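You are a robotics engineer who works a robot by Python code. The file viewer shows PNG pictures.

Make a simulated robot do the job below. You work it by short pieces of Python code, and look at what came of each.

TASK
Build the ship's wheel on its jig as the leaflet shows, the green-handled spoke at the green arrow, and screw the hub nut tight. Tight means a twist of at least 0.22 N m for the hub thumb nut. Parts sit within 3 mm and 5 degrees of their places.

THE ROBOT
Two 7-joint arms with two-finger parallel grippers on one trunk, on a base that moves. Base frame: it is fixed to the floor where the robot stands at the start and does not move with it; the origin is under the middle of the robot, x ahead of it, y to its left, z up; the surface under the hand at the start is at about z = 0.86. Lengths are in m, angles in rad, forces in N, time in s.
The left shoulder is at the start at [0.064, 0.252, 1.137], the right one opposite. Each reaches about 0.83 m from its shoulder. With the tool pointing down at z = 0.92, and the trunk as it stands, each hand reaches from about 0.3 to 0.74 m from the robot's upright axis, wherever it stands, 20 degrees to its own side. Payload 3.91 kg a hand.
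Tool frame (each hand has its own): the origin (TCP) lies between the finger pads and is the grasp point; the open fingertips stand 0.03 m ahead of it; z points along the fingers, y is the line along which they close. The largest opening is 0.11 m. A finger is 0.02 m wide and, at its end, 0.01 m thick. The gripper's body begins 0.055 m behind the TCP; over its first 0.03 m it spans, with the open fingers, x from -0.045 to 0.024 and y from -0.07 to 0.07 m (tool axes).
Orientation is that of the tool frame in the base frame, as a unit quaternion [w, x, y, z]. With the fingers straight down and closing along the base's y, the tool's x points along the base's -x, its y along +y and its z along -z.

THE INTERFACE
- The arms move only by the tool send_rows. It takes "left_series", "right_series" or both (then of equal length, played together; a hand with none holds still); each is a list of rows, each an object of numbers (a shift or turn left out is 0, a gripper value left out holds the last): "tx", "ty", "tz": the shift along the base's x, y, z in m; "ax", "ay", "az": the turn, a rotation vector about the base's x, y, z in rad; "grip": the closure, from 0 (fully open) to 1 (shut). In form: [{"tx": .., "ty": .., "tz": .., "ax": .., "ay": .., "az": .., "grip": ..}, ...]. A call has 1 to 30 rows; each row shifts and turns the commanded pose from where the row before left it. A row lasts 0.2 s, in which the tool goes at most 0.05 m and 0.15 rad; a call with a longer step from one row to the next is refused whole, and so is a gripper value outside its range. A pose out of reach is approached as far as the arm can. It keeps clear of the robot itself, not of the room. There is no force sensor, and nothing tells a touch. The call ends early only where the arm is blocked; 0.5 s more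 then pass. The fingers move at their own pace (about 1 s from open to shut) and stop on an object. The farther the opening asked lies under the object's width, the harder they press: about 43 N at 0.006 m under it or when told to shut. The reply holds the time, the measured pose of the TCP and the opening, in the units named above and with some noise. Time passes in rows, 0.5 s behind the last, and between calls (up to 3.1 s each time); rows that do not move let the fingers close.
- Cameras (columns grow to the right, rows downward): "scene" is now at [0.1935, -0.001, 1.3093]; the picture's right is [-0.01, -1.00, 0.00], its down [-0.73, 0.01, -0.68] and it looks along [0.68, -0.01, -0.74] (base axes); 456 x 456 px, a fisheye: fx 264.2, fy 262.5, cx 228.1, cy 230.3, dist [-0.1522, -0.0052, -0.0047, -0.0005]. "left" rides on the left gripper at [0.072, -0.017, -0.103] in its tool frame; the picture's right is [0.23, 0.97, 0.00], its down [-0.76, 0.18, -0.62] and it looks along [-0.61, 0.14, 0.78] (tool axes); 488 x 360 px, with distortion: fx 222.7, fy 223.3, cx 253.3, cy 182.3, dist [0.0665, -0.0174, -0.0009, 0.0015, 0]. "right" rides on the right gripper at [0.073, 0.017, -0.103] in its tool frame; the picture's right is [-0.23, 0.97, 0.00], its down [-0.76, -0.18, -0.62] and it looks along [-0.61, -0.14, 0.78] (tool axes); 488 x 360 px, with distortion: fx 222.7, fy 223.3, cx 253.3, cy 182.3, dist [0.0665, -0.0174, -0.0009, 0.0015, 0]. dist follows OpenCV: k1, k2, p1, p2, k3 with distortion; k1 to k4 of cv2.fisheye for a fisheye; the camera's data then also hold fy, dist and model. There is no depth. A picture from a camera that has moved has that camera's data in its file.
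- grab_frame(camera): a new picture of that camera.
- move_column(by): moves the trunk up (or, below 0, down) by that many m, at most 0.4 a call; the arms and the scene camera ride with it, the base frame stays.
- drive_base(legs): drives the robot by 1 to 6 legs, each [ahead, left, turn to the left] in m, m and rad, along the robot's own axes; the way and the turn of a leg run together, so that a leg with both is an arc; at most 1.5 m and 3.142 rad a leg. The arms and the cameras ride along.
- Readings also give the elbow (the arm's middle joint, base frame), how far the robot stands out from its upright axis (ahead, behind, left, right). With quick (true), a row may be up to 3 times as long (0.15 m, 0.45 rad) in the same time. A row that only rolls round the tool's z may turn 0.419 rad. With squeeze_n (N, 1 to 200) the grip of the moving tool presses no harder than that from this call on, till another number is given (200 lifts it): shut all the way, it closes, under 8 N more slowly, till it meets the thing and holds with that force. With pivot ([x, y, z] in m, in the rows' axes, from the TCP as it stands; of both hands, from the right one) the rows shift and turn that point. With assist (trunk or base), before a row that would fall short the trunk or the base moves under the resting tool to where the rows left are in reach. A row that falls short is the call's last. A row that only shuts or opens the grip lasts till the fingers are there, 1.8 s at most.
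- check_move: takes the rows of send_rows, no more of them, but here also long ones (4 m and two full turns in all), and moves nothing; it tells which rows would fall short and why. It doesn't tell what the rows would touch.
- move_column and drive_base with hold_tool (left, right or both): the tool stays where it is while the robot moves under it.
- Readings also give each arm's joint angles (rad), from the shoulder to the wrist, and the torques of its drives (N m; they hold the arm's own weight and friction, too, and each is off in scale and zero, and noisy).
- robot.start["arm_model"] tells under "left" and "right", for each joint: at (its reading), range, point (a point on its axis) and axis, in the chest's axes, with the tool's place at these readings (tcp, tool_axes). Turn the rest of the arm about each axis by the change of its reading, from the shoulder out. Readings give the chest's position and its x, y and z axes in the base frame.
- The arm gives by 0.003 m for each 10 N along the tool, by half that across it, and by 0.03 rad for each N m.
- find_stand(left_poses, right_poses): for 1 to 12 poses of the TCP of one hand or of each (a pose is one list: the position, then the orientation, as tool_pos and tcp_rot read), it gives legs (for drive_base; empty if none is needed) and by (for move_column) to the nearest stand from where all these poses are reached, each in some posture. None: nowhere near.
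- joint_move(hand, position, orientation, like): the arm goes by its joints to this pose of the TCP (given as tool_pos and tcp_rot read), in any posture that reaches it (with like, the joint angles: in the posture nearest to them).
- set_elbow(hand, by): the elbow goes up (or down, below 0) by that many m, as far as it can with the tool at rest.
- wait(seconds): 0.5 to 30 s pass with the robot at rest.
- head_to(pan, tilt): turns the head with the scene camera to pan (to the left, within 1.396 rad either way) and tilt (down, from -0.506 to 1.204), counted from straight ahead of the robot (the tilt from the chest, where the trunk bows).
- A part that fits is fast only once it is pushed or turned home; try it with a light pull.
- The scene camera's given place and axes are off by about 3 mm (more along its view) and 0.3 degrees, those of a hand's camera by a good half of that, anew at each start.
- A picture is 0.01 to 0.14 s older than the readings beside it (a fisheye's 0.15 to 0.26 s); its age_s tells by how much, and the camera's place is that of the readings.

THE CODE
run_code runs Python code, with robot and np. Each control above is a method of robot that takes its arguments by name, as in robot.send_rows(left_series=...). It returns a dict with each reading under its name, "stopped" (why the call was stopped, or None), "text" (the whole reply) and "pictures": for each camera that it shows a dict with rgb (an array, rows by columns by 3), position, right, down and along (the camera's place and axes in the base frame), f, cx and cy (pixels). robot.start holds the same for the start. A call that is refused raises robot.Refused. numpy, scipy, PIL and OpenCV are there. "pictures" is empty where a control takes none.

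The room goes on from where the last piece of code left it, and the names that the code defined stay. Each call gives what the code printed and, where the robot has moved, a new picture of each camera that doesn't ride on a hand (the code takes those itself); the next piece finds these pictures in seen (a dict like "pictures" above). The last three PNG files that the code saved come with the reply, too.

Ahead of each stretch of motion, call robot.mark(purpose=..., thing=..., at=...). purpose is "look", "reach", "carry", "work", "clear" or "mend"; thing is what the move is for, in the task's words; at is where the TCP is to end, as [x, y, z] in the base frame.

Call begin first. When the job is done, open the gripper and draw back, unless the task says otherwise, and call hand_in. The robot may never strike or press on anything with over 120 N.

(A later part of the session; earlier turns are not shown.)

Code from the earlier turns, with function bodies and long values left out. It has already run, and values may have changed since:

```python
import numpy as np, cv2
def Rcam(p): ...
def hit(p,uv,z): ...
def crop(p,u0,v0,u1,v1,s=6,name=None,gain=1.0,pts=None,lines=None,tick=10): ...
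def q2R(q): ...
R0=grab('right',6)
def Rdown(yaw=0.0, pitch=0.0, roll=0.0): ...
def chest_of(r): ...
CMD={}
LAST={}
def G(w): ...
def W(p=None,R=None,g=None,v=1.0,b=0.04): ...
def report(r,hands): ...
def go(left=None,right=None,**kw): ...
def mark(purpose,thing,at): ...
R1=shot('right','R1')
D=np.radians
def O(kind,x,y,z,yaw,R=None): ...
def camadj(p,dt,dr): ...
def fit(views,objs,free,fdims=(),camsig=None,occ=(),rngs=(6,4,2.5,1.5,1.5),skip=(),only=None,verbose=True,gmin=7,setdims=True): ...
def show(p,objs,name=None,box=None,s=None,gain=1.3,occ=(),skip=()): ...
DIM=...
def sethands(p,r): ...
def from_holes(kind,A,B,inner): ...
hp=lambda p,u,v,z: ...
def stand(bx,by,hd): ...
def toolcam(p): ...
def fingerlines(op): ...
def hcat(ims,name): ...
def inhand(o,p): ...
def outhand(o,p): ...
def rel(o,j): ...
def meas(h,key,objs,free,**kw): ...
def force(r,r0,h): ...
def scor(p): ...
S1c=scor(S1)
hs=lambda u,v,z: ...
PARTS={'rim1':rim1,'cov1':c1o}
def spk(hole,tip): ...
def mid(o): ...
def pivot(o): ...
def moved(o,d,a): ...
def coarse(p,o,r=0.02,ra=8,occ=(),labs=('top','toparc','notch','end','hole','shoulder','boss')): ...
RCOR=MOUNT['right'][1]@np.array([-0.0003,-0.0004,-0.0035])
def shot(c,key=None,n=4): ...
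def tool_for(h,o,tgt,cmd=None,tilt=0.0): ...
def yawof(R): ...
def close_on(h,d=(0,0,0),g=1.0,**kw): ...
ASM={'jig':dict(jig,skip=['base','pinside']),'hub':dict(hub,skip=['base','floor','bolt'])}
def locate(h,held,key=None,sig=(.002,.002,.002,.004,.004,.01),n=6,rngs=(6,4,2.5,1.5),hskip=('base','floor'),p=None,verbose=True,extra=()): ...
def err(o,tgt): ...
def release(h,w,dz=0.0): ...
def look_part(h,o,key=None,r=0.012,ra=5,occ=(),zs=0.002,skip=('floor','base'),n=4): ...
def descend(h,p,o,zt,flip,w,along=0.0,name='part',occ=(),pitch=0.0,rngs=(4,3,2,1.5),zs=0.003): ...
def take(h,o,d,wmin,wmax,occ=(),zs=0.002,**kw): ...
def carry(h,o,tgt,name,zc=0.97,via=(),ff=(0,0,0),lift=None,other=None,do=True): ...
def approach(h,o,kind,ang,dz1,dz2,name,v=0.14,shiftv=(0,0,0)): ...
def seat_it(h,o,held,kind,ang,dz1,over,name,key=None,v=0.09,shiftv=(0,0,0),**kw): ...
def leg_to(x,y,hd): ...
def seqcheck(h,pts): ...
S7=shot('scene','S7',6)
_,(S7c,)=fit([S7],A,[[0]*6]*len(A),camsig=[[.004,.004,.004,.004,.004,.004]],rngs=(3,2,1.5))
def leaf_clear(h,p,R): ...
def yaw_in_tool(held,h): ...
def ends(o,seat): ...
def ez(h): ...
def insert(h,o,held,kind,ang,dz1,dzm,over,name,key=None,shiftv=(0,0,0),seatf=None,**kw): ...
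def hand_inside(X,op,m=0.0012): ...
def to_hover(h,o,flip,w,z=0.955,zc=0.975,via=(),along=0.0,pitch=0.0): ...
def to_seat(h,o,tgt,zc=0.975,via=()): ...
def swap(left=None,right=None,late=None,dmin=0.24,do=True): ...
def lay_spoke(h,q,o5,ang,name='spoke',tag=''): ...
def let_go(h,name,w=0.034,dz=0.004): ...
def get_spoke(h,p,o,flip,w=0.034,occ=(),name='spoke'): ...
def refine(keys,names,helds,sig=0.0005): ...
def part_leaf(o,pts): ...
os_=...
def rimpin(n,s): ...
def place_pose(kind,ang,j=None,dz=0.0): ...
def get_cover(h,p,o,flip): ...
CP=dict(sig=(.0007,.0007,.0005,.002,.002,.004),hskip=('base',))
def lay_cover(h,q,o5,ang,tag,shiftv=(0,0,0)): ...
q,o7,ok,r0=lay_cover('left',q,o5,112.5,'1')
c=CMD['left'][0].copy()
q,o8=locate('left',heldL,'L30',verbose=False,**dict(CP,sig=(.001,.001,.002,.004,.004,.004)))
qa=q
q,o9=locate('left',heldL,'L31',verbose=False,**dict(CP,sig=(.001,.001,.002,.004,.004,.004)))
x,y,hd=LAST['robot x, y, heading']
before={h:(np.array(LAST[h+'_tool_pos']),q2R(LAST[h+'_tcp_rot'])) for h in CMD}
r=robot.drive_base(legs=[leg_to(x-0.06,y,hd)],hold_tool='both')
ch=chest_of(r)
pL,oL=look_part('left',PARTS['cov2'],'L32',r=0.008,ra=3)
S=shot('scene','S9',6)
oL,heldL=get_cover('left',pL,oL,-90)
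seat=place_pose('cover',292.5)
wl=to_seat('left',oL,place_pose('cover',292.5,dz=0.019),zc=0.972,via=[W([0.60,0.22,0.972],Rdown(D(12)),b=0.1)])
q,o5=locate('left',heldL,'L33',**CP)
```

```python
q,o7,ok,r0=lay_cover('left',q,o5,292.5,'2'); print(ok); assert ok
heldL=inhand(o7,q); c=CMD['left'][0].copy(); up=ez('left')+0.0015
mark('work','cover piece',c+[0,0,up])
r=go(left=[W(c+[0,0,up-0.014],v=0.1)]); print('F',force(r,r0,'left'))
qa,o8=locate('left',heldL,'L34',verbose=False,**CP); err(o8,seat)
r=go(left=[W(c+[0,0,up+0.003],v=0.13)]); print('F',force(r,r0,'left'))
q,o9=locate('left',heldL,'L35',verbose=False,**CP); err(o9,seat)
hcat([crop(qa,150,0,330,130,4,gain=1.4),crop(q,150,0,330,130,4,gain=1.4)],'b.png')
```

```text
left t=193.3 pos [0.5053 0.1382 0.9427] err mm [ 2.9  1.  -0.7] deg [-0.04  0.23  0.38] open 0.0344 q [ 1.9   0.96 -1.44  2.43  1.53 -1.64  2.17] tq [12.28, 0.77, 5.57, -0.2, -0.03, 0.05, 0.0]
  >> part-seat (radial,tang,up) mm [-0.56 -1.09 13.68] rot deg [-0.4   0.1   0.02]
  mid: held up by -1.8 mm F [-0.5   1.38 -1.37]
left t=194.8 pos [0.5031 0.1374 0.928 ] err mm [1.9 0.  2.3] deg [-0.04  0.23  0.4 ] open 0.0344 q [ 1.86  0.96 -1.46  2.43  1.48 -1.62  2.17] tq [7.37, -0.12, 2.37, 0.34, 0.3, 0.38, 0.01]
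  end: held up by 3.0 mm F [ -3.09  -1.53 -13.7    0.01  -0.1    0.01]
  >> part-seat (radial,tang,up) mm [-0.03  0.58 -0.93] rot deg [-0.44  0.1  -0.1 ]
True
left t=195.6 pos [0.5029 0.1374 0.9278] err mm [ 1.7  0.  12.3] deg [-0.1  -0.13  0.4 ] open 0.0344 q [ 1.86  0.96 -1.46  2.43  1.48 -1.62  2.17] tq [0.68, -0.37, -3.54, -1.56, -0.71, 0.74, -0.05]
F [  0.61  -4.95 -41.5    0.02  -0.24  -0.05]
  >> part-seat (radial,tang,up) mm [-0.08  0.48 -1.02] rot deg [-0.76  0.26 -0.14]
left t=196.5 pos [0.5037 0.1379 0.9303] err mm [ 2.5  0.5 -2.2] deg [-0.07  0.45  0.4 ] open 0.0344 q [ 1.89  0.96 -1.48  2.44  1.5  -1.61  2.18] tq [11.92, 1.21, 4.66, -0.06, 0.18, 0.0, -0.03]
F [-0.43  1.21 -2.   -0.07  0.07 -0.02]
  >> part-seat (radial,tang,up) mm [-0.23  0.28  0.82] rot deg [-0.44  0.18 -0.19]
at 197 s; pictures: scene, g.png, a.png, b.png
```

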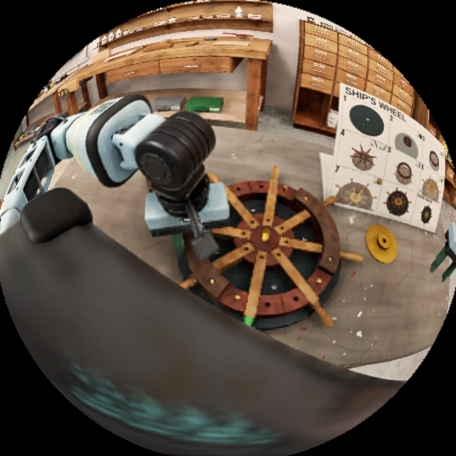

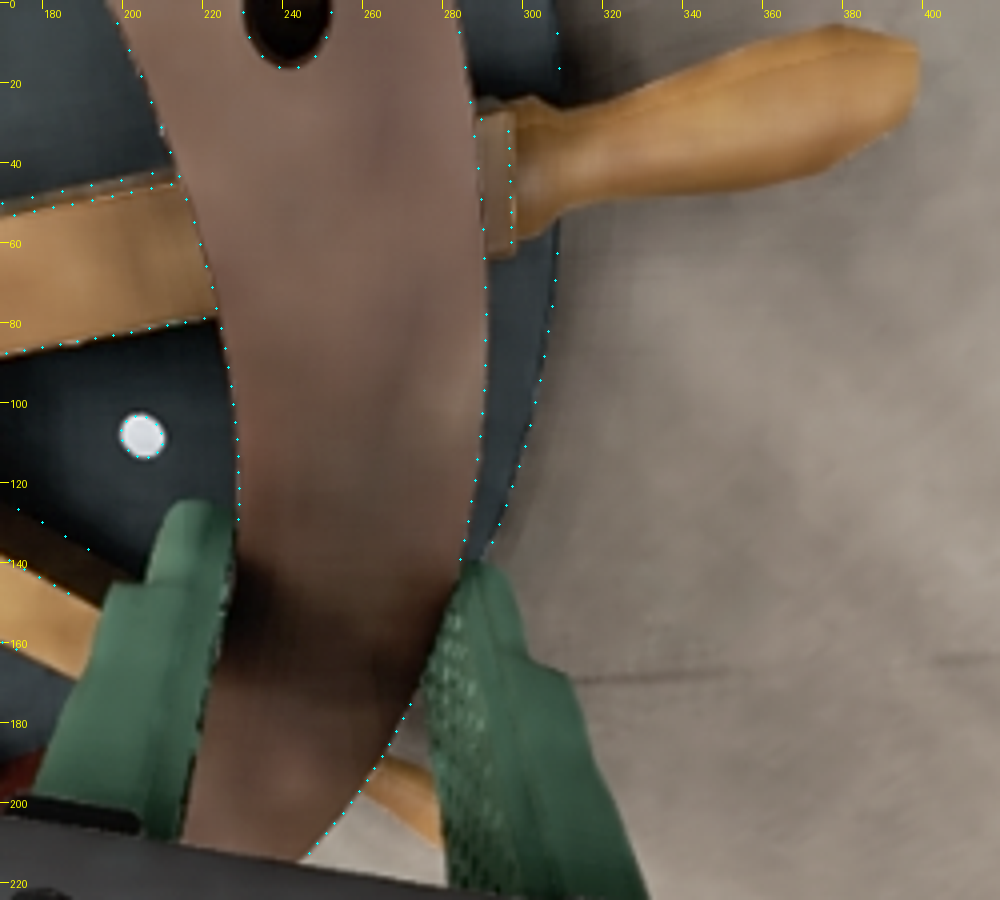

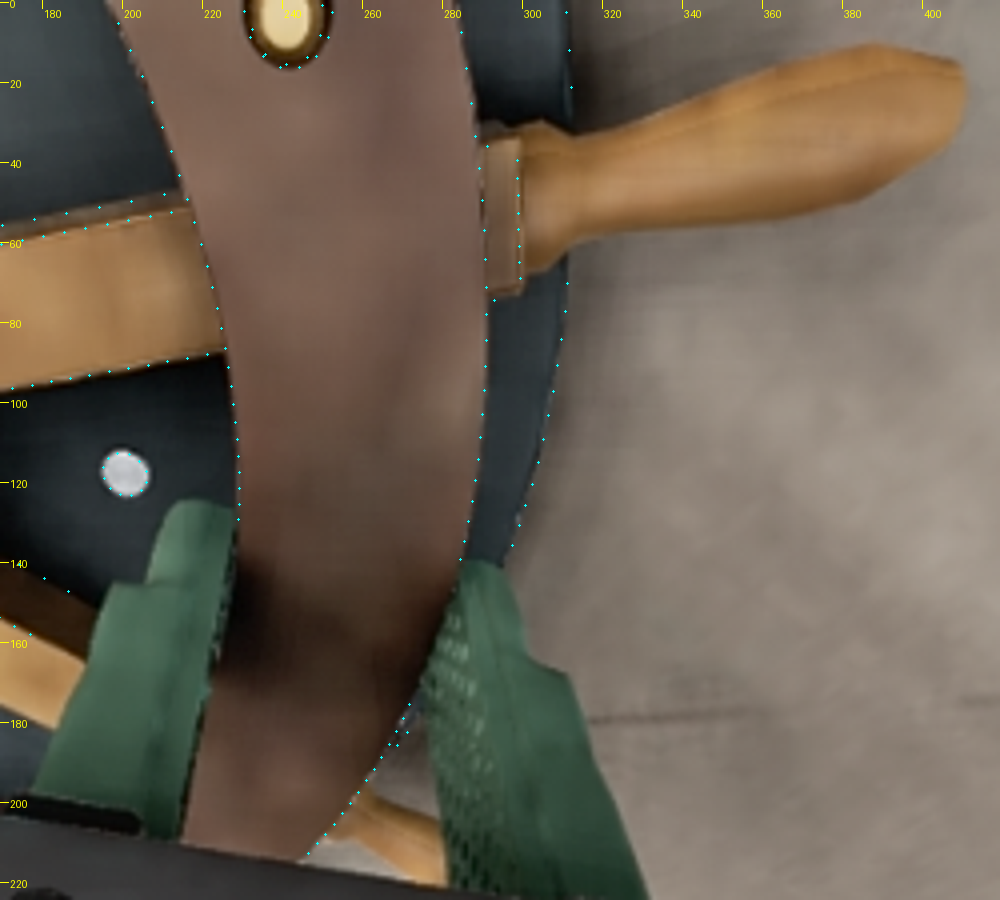

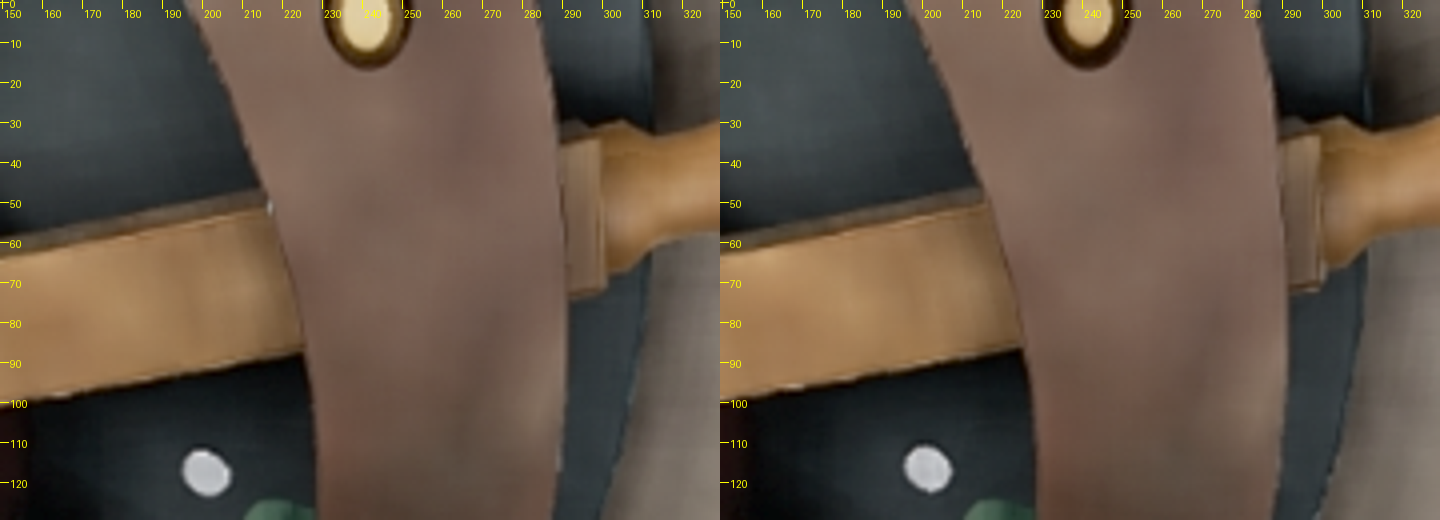

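```python
mark('carry','cover piece',c+[0,0,up])
go(left=[W(c+[0,0,up-0.0015],v=0.12)],quiet=True)
let_go('left','cover piece',w=0.052,dz=0.0015); ASM['c2']=dict(seat,skip=['base'])
wl=to_hover('left',PARTS['cov3'],-90,0.056)
mark('reach','cover piece',wl[-1]['p']); swap(wl)
pL,oL=look_part('left',PARTS['cov3'],'L36',r=0.008,ra=3)
S=shot('scene','S10',8); vv,uu=np.mgrid[:456,:456]; S['mask']=S7['mask']
A=[ASM[k] for k in ASM if k not in('c1','c2')]
os_,(Sx,)=fit([S],A+[ASM['c1'],ASM['c2']],[[0]*6]*len(A)+[[.001,.001,0,0,0,.006]]*2,camsig=[[.004,.004,.004,.004,.004,.004]],rngs=(2,1.5),verbose=False); err(os_[-2],ASM['c1']); err(os_[-1],ASM['c2'])
show(Sx,os_,'a.png',s=4,skip=['base'])
oL,heldL=get_cover('left',pL,oL,-90)
seat=place_pose('cover',202.5)
wl=to_seat('left',oL,place_pose('cover',202.5,dz=0.020),zc=0.972)
mark('carry','cover piece',wl[-1]['p']); swap(wl)
q,o5=locate('left',heldL,'L37',**CP); err(o5,seat)
show(q,[o5]+list(ASM.values()),'b.png',box=(0,0,488,240),s=3)
```

```text
left t=197.8 pos [0.5027 0.1362 0.9265] err mm [ 1.5 -1.2 -3. ] deg [-0.09  0.57  0.4 ] open 0.052 q [ 1.88  0.96 -1.48  2.43  1.49 -1.61  2.18] tq [11.77, 1.29, 4.87, -0.06, 0.17, 0.07, -0.05]
  rows 10 hands apart 0.52 leaflet {'left': 0.263}
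left t=200.3 pos [0.7514 0.3032 0.9518] err mm [ 2.2  0.7 -3.2] deg [0.12 0.22 0.33] open 0.0559 q [ 1.92  1.19 -1.41  1.61  1.53 -1.63  0.74] tq [14.01, 1.7, 7.3, 0.15, 0.08, -0.2, 0.02]
  coarse 10.9 [3. 0.] -1.0
 view 0 cover n 129 med|r| 0.14 {'top': 110, 'hole': 14, 'end': 5}
  cover t=[0.7389 0.1781 0.8594] yaw=85.21 tilt=[0. 0.] d mm [-2.9  0.2 -0.6] deg [0.   0.   0.78] sd [0.74 0.1  0.8 ] [0.  0.  0.2]
  in tool mm [ 2.4 -0.2 94.4] tcp-cmd [ 3.  -0.2 -1.2]
  >> part-seat (radial,tang,up) mm [ 0.01 -0.18  0.  ] rot deg [ 0.    0.   -0.01]
  >> part-seat (radial,tang,up) mm [-0.1   0.43  0.  ] rot deg [ 0.    0.   -0.06]
 view 0 cover n 129 med|r| 0.14 
  cover t=[0.7388 0.1781 0.8596] yaw=85.25 tilt=[0. 0.] d mm [-0.2 -0.  -0.4] deg [0.   0.   0.04] sd [0.67 0.09 0.74] [0.   0.   0.18]
left t=201.4 pos [0.7482 0.3027 0.8919] err mm [ 2.  -0.1 -1.6] deg [0.   0.11 0.51] open 0.0502 q [ 1.8   1.19 -1.44  1.62  1.48 -1.49  0.74] tq [13.53, 2.35, 6.14, -0.12, 0.01, -0.08, -0.08]
 view 0 cover n 95 med|r| 0.28 
  cover t=[0.7394 0.1776 0.859 ] yaw=85.89 tilt=[0. 0.] d mm [-0.8 -0.4 -0.7] deg [0.   0.   0.64] sd [0.18 0.12 0.47] [0.   0.   0.16]
  grasp point in tool mm [-0.8 -0.6 35. ]
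left t=202.4 pos [0.7483 0.3026 0.8918] err mm [ 2.1 -0.2 -1.7] deg [0.01 0.23 0.17] open 0.0341 q [ 1.8   1.19 -1.44  1.62  1.48 -1.49  0.73] tq [14.22, 3.55, 6.76, -0.13, 0.02, -0.04, -0.03]
 view 0 cover n 64 med|r| 0.32 {'top': 56, 'hole': 8}
  cover t=[0.7389 0.1802 0.8585] yaw=85.64 tilt=[-0.02 -0.07] d mm [-0.   1.2 -0. ] deg [0.   0.   0.16] sd [0.2  0.16 0.39] [0.   0.   0.18]
  held in tool mm [-0.7  1.1 35. ] 89.7
  to [0.6592 0.0609 0.9529] yaw -71.6
  rows 13 hands apart 0.48 leaflet {'left': 0.157}
left t=205.5 pos [0.6605 0.0615 0.9512] err mm [ 1.3  0.6 -1.7] deg [0.32 0.05 0.11] open 0.0341 q [ 1.96  0.7  -1.45  1.77  1.52 -1.66  0.2 ] tq [18.53, -0.11, 7.07, -0.19, 0.09, -0.12, -0.04]
 view 0 jig n 34 med|r| 0.25 
 view 0 hub n 201 med|r| 0.41 
 view 0 rim n 2 med|r| 0.57 
 view 0 spoke n 36 med|r| 0.25 
 view 0 spoke n 12 med|r| 0.09 
 view 0 spoke n 59 med|r| 0.13 
 view 0 spoke n 42 med|r| 0.84 
 view 0 spoke n 27 med|r| 0.70 
 view 0 spoke n 68 med|r| 0.22 
 view 0 spoke n 68 med|r| 0.12 
 view 0 spoke n 81 med|r| 0.22 
  cam 0 mm [ 0.71  1.63 -0.11] deg [ 0.03  0.   -0.05] sd [0.33 0.28 0.27]
 view 0 cover n 68 med|r| 0.29 
  cover t=[0.5435 0.0212 0.9175] yaw=18.95 tilt=[ 0.15 -0.25] d mm [-0.  -0.1  0.5] deg [0.01 0.   0.07] sd [0.14 0.18 0.38] [0.11 0.11 0.15]
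  >> part-seat (radial,tang,up) mm [ 0.39  2.04 19.41] rot deg [0.28 0.06 0.12]
at 205 s; pictures: scene, a.png, g.png, b.png
```

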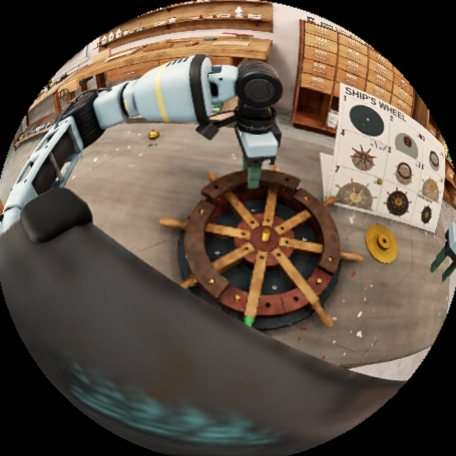

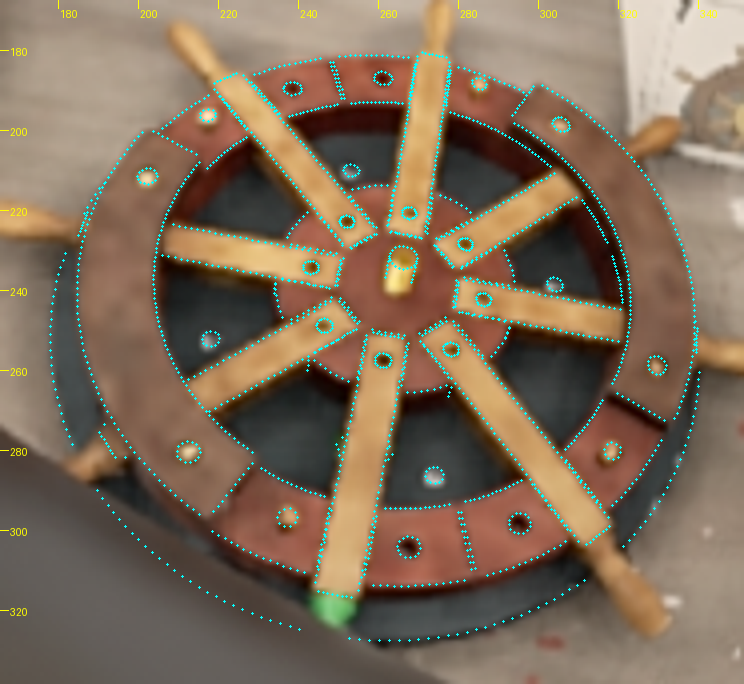

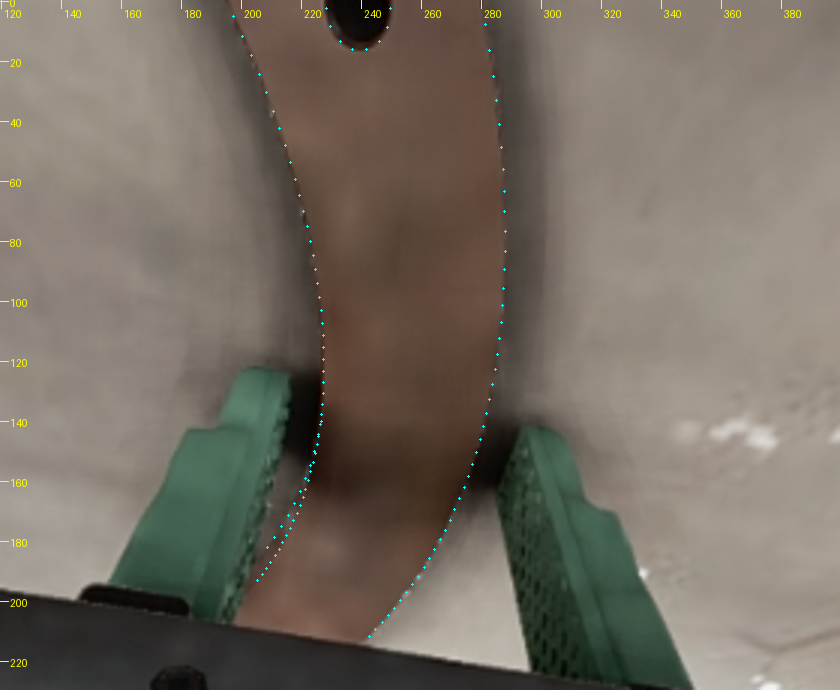

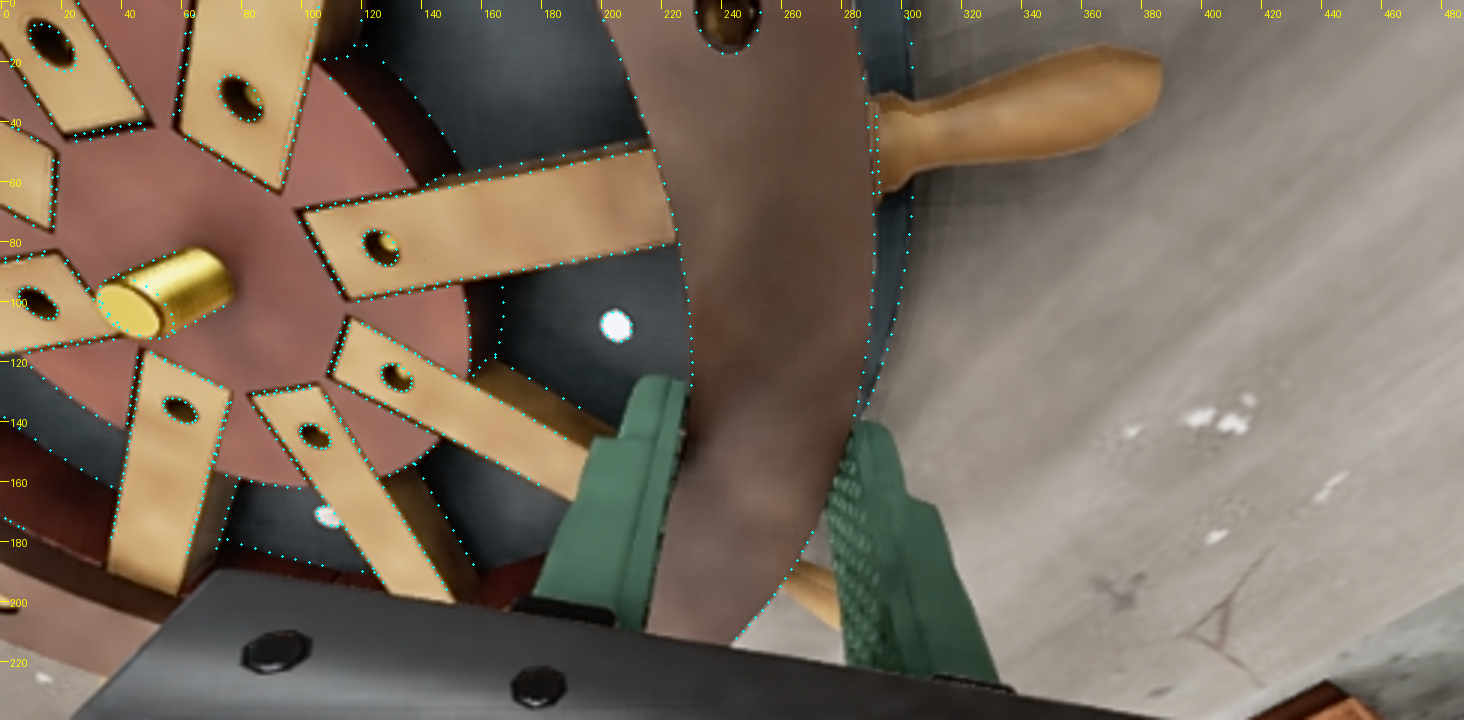

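```python
def lay_cover2(h,q,o5,ang,tag):
    seat=place_pose('cover',ang); held=inhand(o5,q); out=seat['R'][:,0]
    approach(h,o5,'cover',ang,0.017,0.0142,'cover piece',shiftv=out*0.001)
    q,o6=locate(h,held,'ch'+tag,verbose=False,**CP); d,e=err(o6,seat); held=inhand(o6,q)
    show(q,[o6]+list(ASM.values()),'g.png',box=(170,0,420,225),s=3)
    assert np.abs(d[:2]).max()<3 and 11.8<d[2]<17
    r0=dict(LAST); e0=ez(h); P=lambda dz,s: tool_for(h,o6,place_pose('cover',ang,dz=dz))[0]+out*s
    R=tool_for(h,o6,seat)[1]; pb=P(0,0); mark('work','cover piece',pb)
    r=go(**{h:[W(P(min(0.0125,d[2]/1e3-0.0005),0.001),R,v=0.07,b=0.0003),W(P(0.0095,0.0008),v=0.06,b=0.001),W(P(0.007,0.0001),v=0.06,b=0.001),W(P(0.003,0),v=0.08)]},quiet=True)
    F=force(r,r0,h); print('  mid: held up by %.1f mm'%((ez(h)-e0)*1e3),'F',F[:3]); jam=(ez(h)-e0>0.0028) or F[2]<-7
    if not jam: r=go(**{h:[W(pb+[0,0,-0.007],v=0.1)]}); print('  end: held up by %.1f mm'%((ez(h)-e0)*1e3),'F',force(r,r0,h))
    q,o7=locate(h,held,'cs'+tag,verbose=False,**CP); d,e=err(o7,seat)
    show(q,[o7]+list(ASM.values()),'a.png',box=(170,0,420,225),s=3)
    return q,o7,(not jam) and d[2]<1.0
q,o7,ok=lay_cover2('left',q,o5,202.5,'3'); print(ok)
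```

```text
left t=206.2 pos [0.6606 0.0613 0.9465] err mm [ 0.1  2.1 -1.1] deg [0.39 0.14 0.39] open 0.0341 q [ 1.95  0.7  -1.45  1.76  1.52 -1.65  0.2 ] tq [18.58, 0.56, 6.9, -0.05, -0.01, 0.05, -0.08]
  >> part-seat (radial,tang,up) mm [ 1.19  0.73 15.06] rot deg [0.32 0.07 0.18]
  mid: held up by 0.7 mm F [ 0.37 -0.47 -1.28]
left t=208.3 pos [0.6613 0.0588 0.9297] err mm [1.7 0.6 4.1] deg [0.23 0.12 0.56] open 0.0341 q [ 1.92  0.7  -1.46  1.76  1.48 -1.62  0.2 ] tq [11.42, -0.49, 2.82, -0.44, -0.16, 0.29, -0.12]
  end: held up by 5.3 mm F [  0.58  -2.39 -14.63   0.12  -0.02  -0.04]
  >> part-seat (radial,tang,up) mm [ 0.13 -0.04 -0.87] rot deg [0.35 0.05 0.19]
True
at 208 s; pictures: scene, g.png, a.png
```

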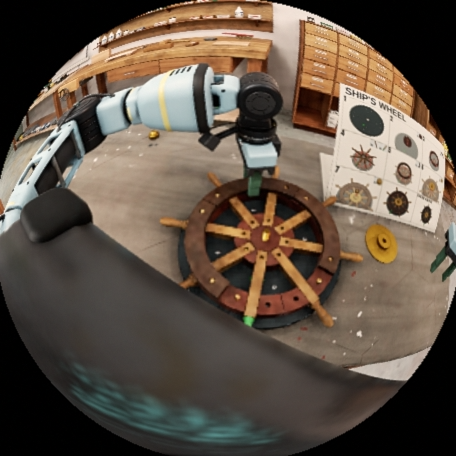

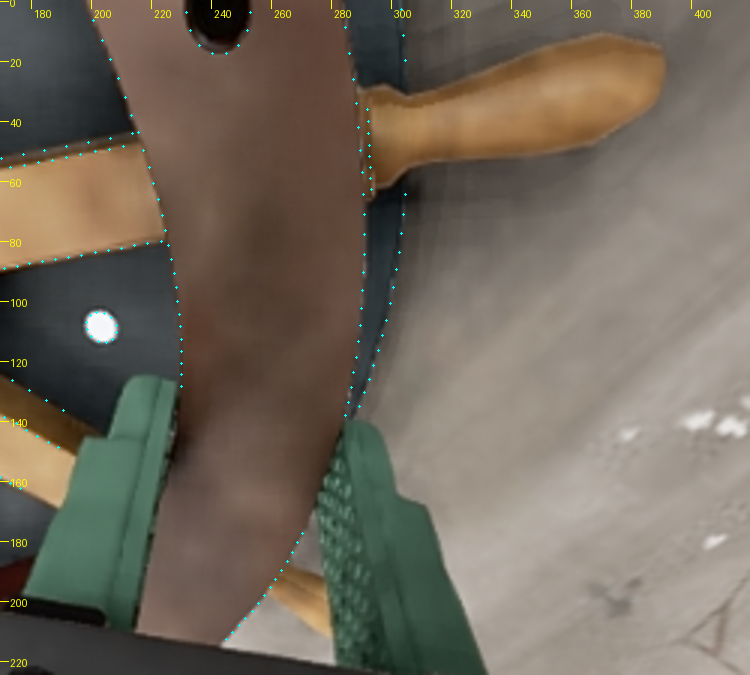

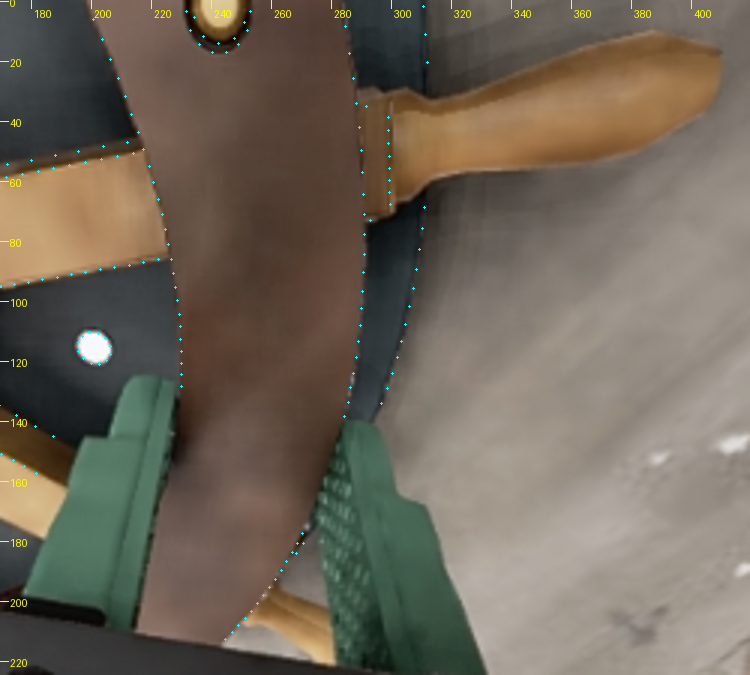

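```python
let_go('left','cover piece',w=0.052,dz=0.0055); ASM['c3']=dict(seat,skip=['base'])
wl=to_hover('left',PARTS['cov1'],90,0.056,via=[W([0.60,0.42,0.978],Rdown(D(-103)),b=0.12)])
mark('reach','cover piece',wl[-1]['p']); swap(wl)
pL,oL=look_part('left',PARTS['cov1'],'L38',r=0.008,ra=3)
oL,heldL=get_cover('left',pL,oL,90)
seat=place_pose('cover',22.5)
wl=to_seat('left',oL,place_pose('cover',22.5,dz=0.020),zc=0.972,via=[W([0.59,0.40,0.972],Rdown(D(-107)),b=0.1),W([0.57,0.13,0.972],Rdown(D(-86)),b=0.1)])
mark('carry','cover piece',wl[-1]['p']); swap(wl)
q,o5=locate('left',heldL,'L39',**CP); err(o5,seat)
show(q,[o5]+list(ASM.values()),'b.png',box=(0,0,488,240),s=3)
```

```text
left t=209.1 pos [0.6621 0.0594 0.9281] err mm [ 2.5  1.2 -3. ] deg [0.23 0.12 0.24] open 0.052 q [ 1.92  0.7  -1.46  1.76  1.48 -1.62  0.19] tq [18.78, 0.73, 6.62, 0.13, 0.04, -0.09, 0.0]
  rows 15 hands apart 0.48 leaflet {'left': 0.153}
left t=212.5 pos [0.4615 0.5129 0.9536] err mm [-0.9  0.6 -1.4] deg [ 0.16 -0.04  0.26] open 0.0557 q [ 1.97  2.35 -1.54  2.36  1.59 -1.53 -1.65] tq [-5.59, 1.0, 5.41, -1.27, 0.09, -0.15, -0.14]
  coarse 12.8 [-2.  1.] -1.0
 view 0 cover n 170 med|r| 0.20 {'top': 129, 'hole': 28, 'end': 13}
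  cover t=[0.5715 0.4552 0.8601] yaw=152.50 tilt=[0. 0.] d mm [ 0.2 -0.5  0.1] deg [0.   0.   1.09] sd [0.11 0.19 0.38] [0.   0.   0.11]
  in tool mm [-1.3 -0.9 94.8] tcp-cmd [-0.6  1.2 -0.1]
 view 0 cover n 170 med|r| 0.20 
  cover t=[0.5715 0.4552 0.8601] yaw=152.51 tilt=[0. 0.] d mm [-0.  -0.   0.1] deg [0.   0.   0.01] sd [0.11 0.19 0.37] [0.   0.   0.11]
left t=213.7 pos [0.4611 0.5133 0.8922] err mm [-0.   1.7 -0.7] deg [ 0.16 -0.04  0.16] open 0.0502 q [ 1.97  2.33 -1.77  2.34  1.43 -1.37 -1.64] tq [-5.61, 0.81, 5.58, 0.87, -0.04, -0.02, -0.04]
 view 0 cover n 122 med|r| 0.28 
  cover t=[0.5724 0.4541 0.8597] yaw=152.06 tilt=[0. 0.] d mm [ 1.4 -0.2 -0.4] deg [ 0.    0.   -0.45] sd [0.11 0.15 0.44] [0.   0.   0.14]
  grasp point in tool mm [-0.8  0.4 34.2]
left t=214.2 pos [0.4613 0.5133 0.8923] err mm [ 0.2  1.7 -0.6] deg [ 0.16 -0.04  0.16] open 0.0339 q [ 1.97  2.33 -1.77  2.34  1.43 -1.37 -1.64] tq [-5.76, 0.51, 5.38, 0.65, 0.03, -0.05, 0.04]
 view 0 cover n 96 med|r| 0.35 {'top': 79, 'hole': 14, 'end': 3}
  cover t=[0.5717 0.4546 0.8598] yaw=152.20 tilt=[-0.03 -0.01] d mm [-0.7  0.2 -0.1] deg [0.   0.   0.12] sd [0.12 0.19 0.37] [0.   0.   0.15]
  held in tool mm [-1.  -0.7 34.3] -89.6
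  to [ 0.4257 -0.0219  0.9511] yaw -71.0
  rows 18 hands apart 0.36 leaflet {'left': 0.224}
left t=218.3 pos [ 0.4264 -0.0204  0.9502] err mm [ 0.7  1.5 -0.9] deg [0.32 0.05 0.19] open 0.0339 q [ 1.96  0.33 -1.51  2.19  1.54 -1.64  1.01] tq [15.62, -0.03, 6.08, -0.12, 0.14, -0.13, -0.12]
 view 0 jig n 45 med|r| 0.15 
 view 0 hub n 235 med|r| 0.41 
 view 0 rim n 17 med|r| 0.30 
 view 0 rim n 5 med|r| 0.64 
 view 0 rim n 25 med|r| 0.66 
 view 0 spoke n 49 med|r| 0.11 
 view 0 spoke n 80 med|r| 0.19 
 view 0 spoke n 73 med|r| 0.21 
 view 0 spoke n 45 med|r| 0.28 
 view 0 spoke n 73 med|r| 0.27 
 view 0 spoke n 46 med|r| 0.22 
 view 0 spoke n 69 med|r| 0.18 
 view 0 spoke n 45 med|r| 0.20 
 view 0 cover n 3 med|r| 1.39 
 view 0 cover n 36 med|r| 0.45 
  cam 0 mm [-0.12  0.44 -2.15] deg [-0.18 -0.17 -0.12] sd [0.19 0.35 0.22]
 view 0 cover n 97 med|r| 0.30 
  cover t=[0.5458 0.0194 0.916 ] yaw=-161.31 tilt=[ 0.   -0.05] d mm [0.1 0.1 0.1] deg [ 0.   -0.   -0.02] sd [0.12 0.17 0.36] [0.11 0.11 0.13]
  >> part-seat (radial,tang,up) mm [-2.6   0.55 17.99] rot deg [-0.05  0.01 -0.02]
at 218 s; pictures: scene, g.png, b.png
```

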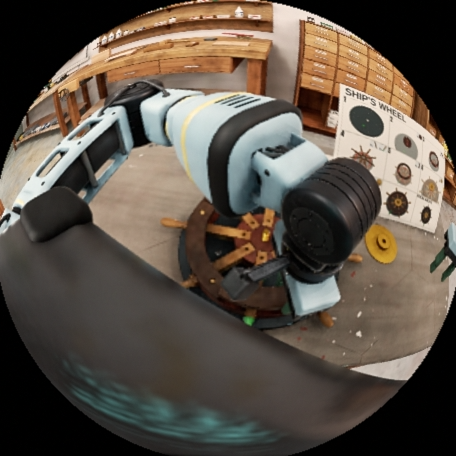

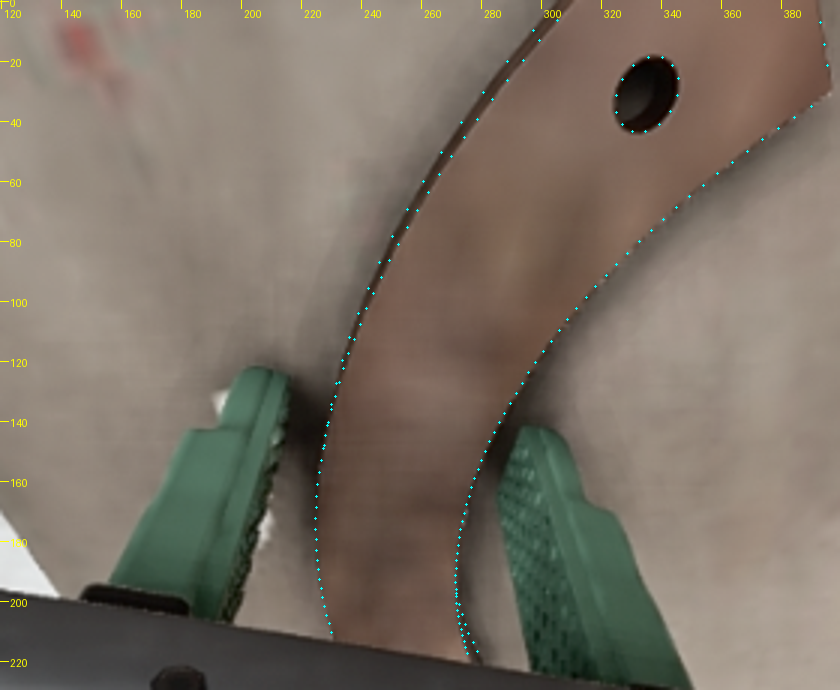

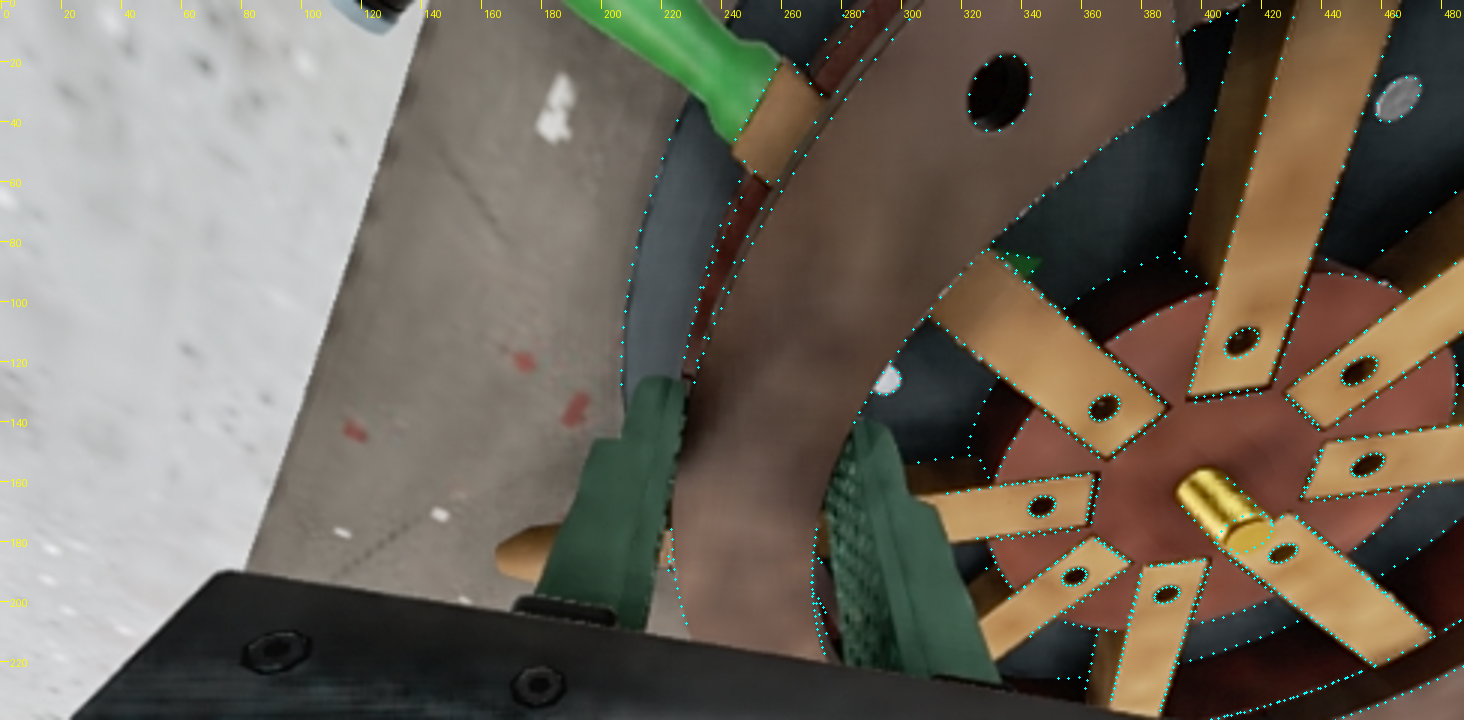

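```python
q,o7,ok=lay_cover2('left',q,o5,22.5,'4'); print(ok)
def rc(p):
    p=dict(p); p['position']=p['position']+Rcam(p).T@RCOR; return p
DIM['cap'].update(R=0.05,H=0.004,rb=0.017,hb=0.012,hr=0.0066)
R1c=rc(R1); R0c=rc(R0); cap=O('cap',0.5905,-0.262,0.86,0)
(cap,),vs=fit([R1c,R0c,S1c,S7c],[cap],[[.004,.004,0,0,0,0]],[('cap',k) for k in ['R','H','rb','hb','hr']],camsig=[[.002,.002,.0007,0,0,0]]*4,rngs=(5,4,3,2,1.5),skip=['base'],verbose=2)
hcat([show(v,[cap],s=s) for v,s in zip(vs,(4,5,7,7))][:3],'b.png')
```

```text
left t=218.8 pos [ 0.4239 -0.0216  0.947 ] err mm [ 1.8  0.9 -0.3] deg [0.32 0.05 0.17] open 0.0339 q [ 1.96  0.32 -1.52  2.2   1.53 -1.64  1.03] tq [14.75, -0.84, 5.33, -0.22, -0.06, 0.01, -0.05]
  >> part-seat (radial,tang,up) mm [ 1.41 -0.24 15.22] rot deg [-0.13 -0.02 -0.05]
  mid: held up by -2.1 mm F [-0.93  1.4   3.18]
left t=220.7 pos [ 0.4241 -0.0209  0.9298] err mm [0.5 1.4 4.7] deg [-0.25  0.04  0.03] open 0.0339 q [ 1.92  0.33 -1.54  2.2   1.48 -1.62  1.02] tq [10.61, -0.84, 2.3, -0.96, -0.16, 0.37, -0.05]
  end: held up by 5.0 mm F [ -0.17  -2.17 -12.76   0.01   0.15   0.01]
  >> part-seat (radial,tang,up) mm [ 0.29  0.13 -1.35] rot deg [ 0.3  -0.24 -0.16]
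True
 view 0 cap n 123 med|r| 0.12 {'top': 58, 'hole': 24, 'bossbase': 7, 'boss': 34}
 view 1 cap n 94 med|r| 0.09 {'top': 63, 'hole': 7, 'bossbase': 7, 'boss': 17}
 view 2 cap n 180 med|r| 0.16 {'top': 100, 'hole': 24, 'bossbase': 16, 'boss': 40}
 view 3 cap n 180 med|r| 0.10 {'top': 100, 'hole': 24, 'bossbase': 16, 'boss': 40}
  cap t=[ 0.5933 -0.2648  0.86  ] yaw=0.00 tilt=[0. 0.] d mm [ 2.8 -2.8  0. ] deg [0. 0. 0.] sd [1.41 1.28 0.  ] [0. 0. 0.]
  cam 0 mm [-1.23  1.4  -0.51] deg [0. 0. 0.] sd [1.05 1.33 0.64]
  cam 1 mm [ 0.3   1.44 -0.19] deg [0. 0. 0.] sd [1.04 1.12 0.65]
  cam 2 mm [ 0.27 -1.47  0.35] deg [0. 0. 0.] sd [1.24 1.08 0.65]
  cam 3 mm [-0.05 -0.66  0.23] deg [0. 0. 0.] sd [1.04 1.17 0.65]
  dims {'cap.R': (np.float64(0.05156), np.float64(0.00029)), 'cap.H': (np.float64(0.00537), np.float64(0.00179)), 'cap.rb': (np.float64(0.01884), np.float64(0.00018)), 'cap.hb': (np.float64(0.01463), np.float64(0.00178)), 'cap.hr': (np.float64(0.00576), np.float64(0.00017))}
at 221 s; pictures: scene, g.png, a.png, b.png
```

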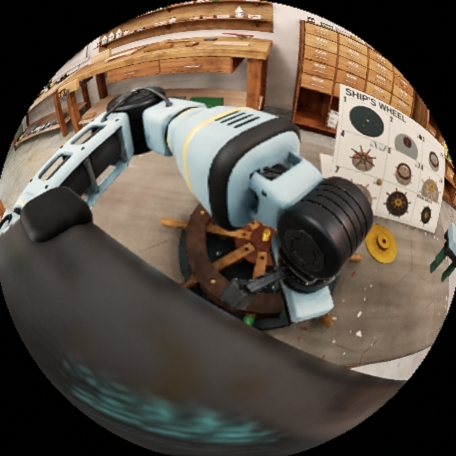

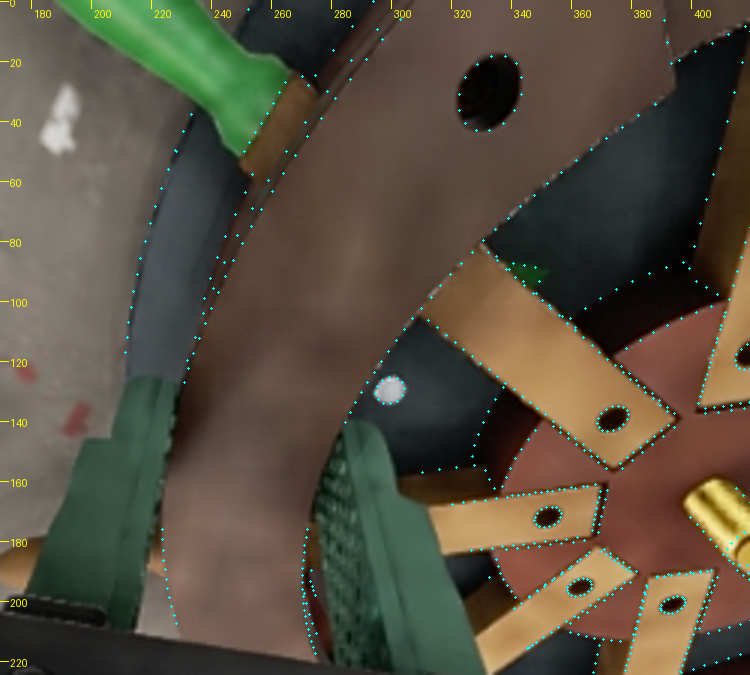

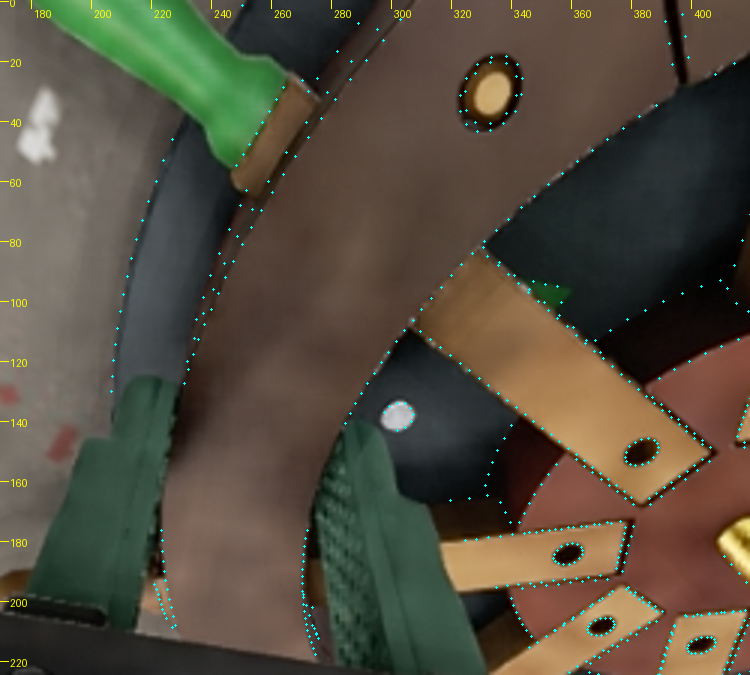

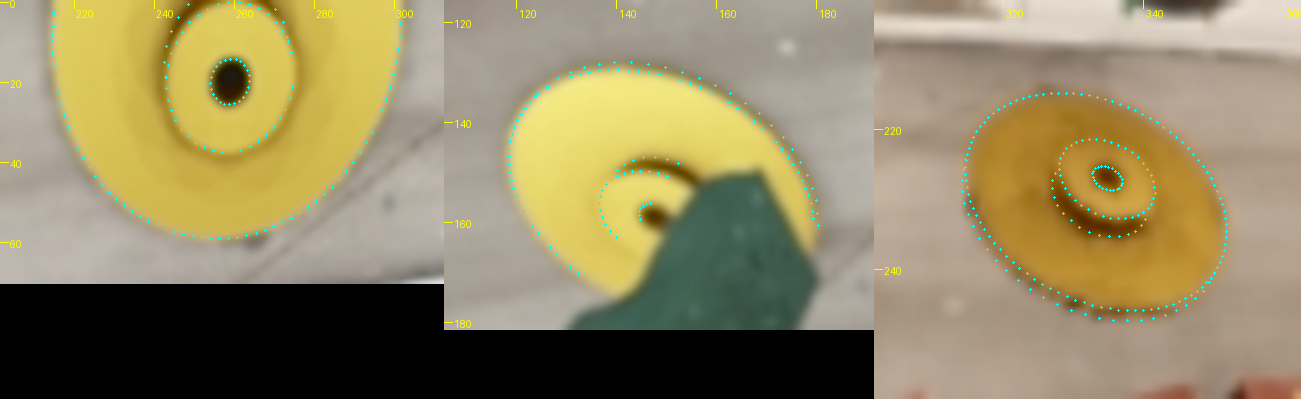

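```python
let_go('left','cover piece',w=0.052,dz=0.005); ASM['c4']=dict(place_pose('cover',22.5),skip=['base'])
DIM['cap'].update(H=0.0035,hb=0.0128,hr=0.0064,R=0.0517)
nc=hit(S7c,(144.3,145.7),0.868); nut=O('nut',nc[0],nc[1],0.86,D(40)); print(nc)
wl=to_hover('left',nut,0,0.05,z=0.945,zc=0.975,via=[W([0.60,0.08,0.98],Rdown(D(-35)),b=0.1)])
wr=[W([cap['t'][0],cap['t'][1],0.975],Rdown(D(-20)),G(0.056),v=0.6,b=0.015),W([cap['t'][0],cap['t'][1],0.95],v=0.5)]
mark('reach','hub cap',wr[-1]['p']); swap(wl,wr,'right',dmin=0.28)
pR=shot('right','R40',6); cap=coarse(pR,cap,0.008,0)
(cap,),_=fit([pR],[cap],[[.004,.004,0,0,0,0]],[('cap',k) for k in ['R','rb','hb','hr']],skip=['base'],rngs=(3,2,1.5),verbose=2,setdims=False); print('in tool',np.round((cap['t']-pR['tcp'])@pR['Rt']*1e3,1))
show(pR,[cap],'a.png',box=(160,30,350,220),s=4)
pL=shot('left','L40',6); crop(pL,205,75,305,175,9,name='b.png',gain=1.2)
S=shot('scene','S11',8); show(S,list(ASM.values()),'c.png',s=4,skip=['base'])
```

```text
left t=221.5 pos [ 0.425  -0.0218  0.9287] err mm [ 1.4  0.5 -1.4] deg [0.13 0.19 0.54] open 0.0521 q [ 1.92  0.33 -1.55  2.2   1.48 -1.62  1.02] tq [14.45, -1.01, 5.26, -0.23, -0.04, -0.09, 0.04]
[0.87061837 0.36498142 0.868     ]
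  rows 18 hands apart 0.34 leaflet {'left': 0.195, 'right': 0.088}
left t=225.6 pos [0.8713 0.3645 0.9427] err mm [ 0.7 -0.5 -2.3] deg [-0.29  0.14  0.13] open 0.0504 q [ 1.96  0.92 -1.44  0.83  1.49 -1.6   1.  ] tq [18.13, 1.51, 4.25, 0.01, -0.04, 0.0, 0.01]
right t=225.6 pos [ 0.5916 -0.2686  0.9503] err mm [-1.7 -3.8  0.3] deg [-0.17  0.38 -0.51] open 0.0553 q [ 1.98  0.45 -1.48  1.42 -1.63  1.64 -2.21] tq [20.04, 0.33, 8.81, -0.19, 0.05, 0.19, -0.01]
  coarse 13.9 [-1. -3.] 0.0
 view 0 cap n 163 med|r| 0.12 {'top': 89, 'hole': 24, 'bossbase': 14, 'boss': 36}
  cap t=[ 0.5929 -0.2664  0.86  ] yaw=0.00 tilt=[0. 0.] d mm [0.6 1.4 0. ] deg [0. 0. 0.] sd [0.11 0.1  0.  ] [0. 0. 0.]
  dims {'cap.R': (np.float64(0.05198), np.float64(9e-05)), 'cap.rb': (np.float64(0.01906), np.float64(0.00012)), 'cap.hb': (np.float64(0.01303), np.float64(0.00045)), 'cap.hr': (np.float64(0.00605), np.float64(0.00015))}
in tool [-1.4  3.9 91.4]
at 226 s; pictures: scene, a.png, b.png, c.png
```

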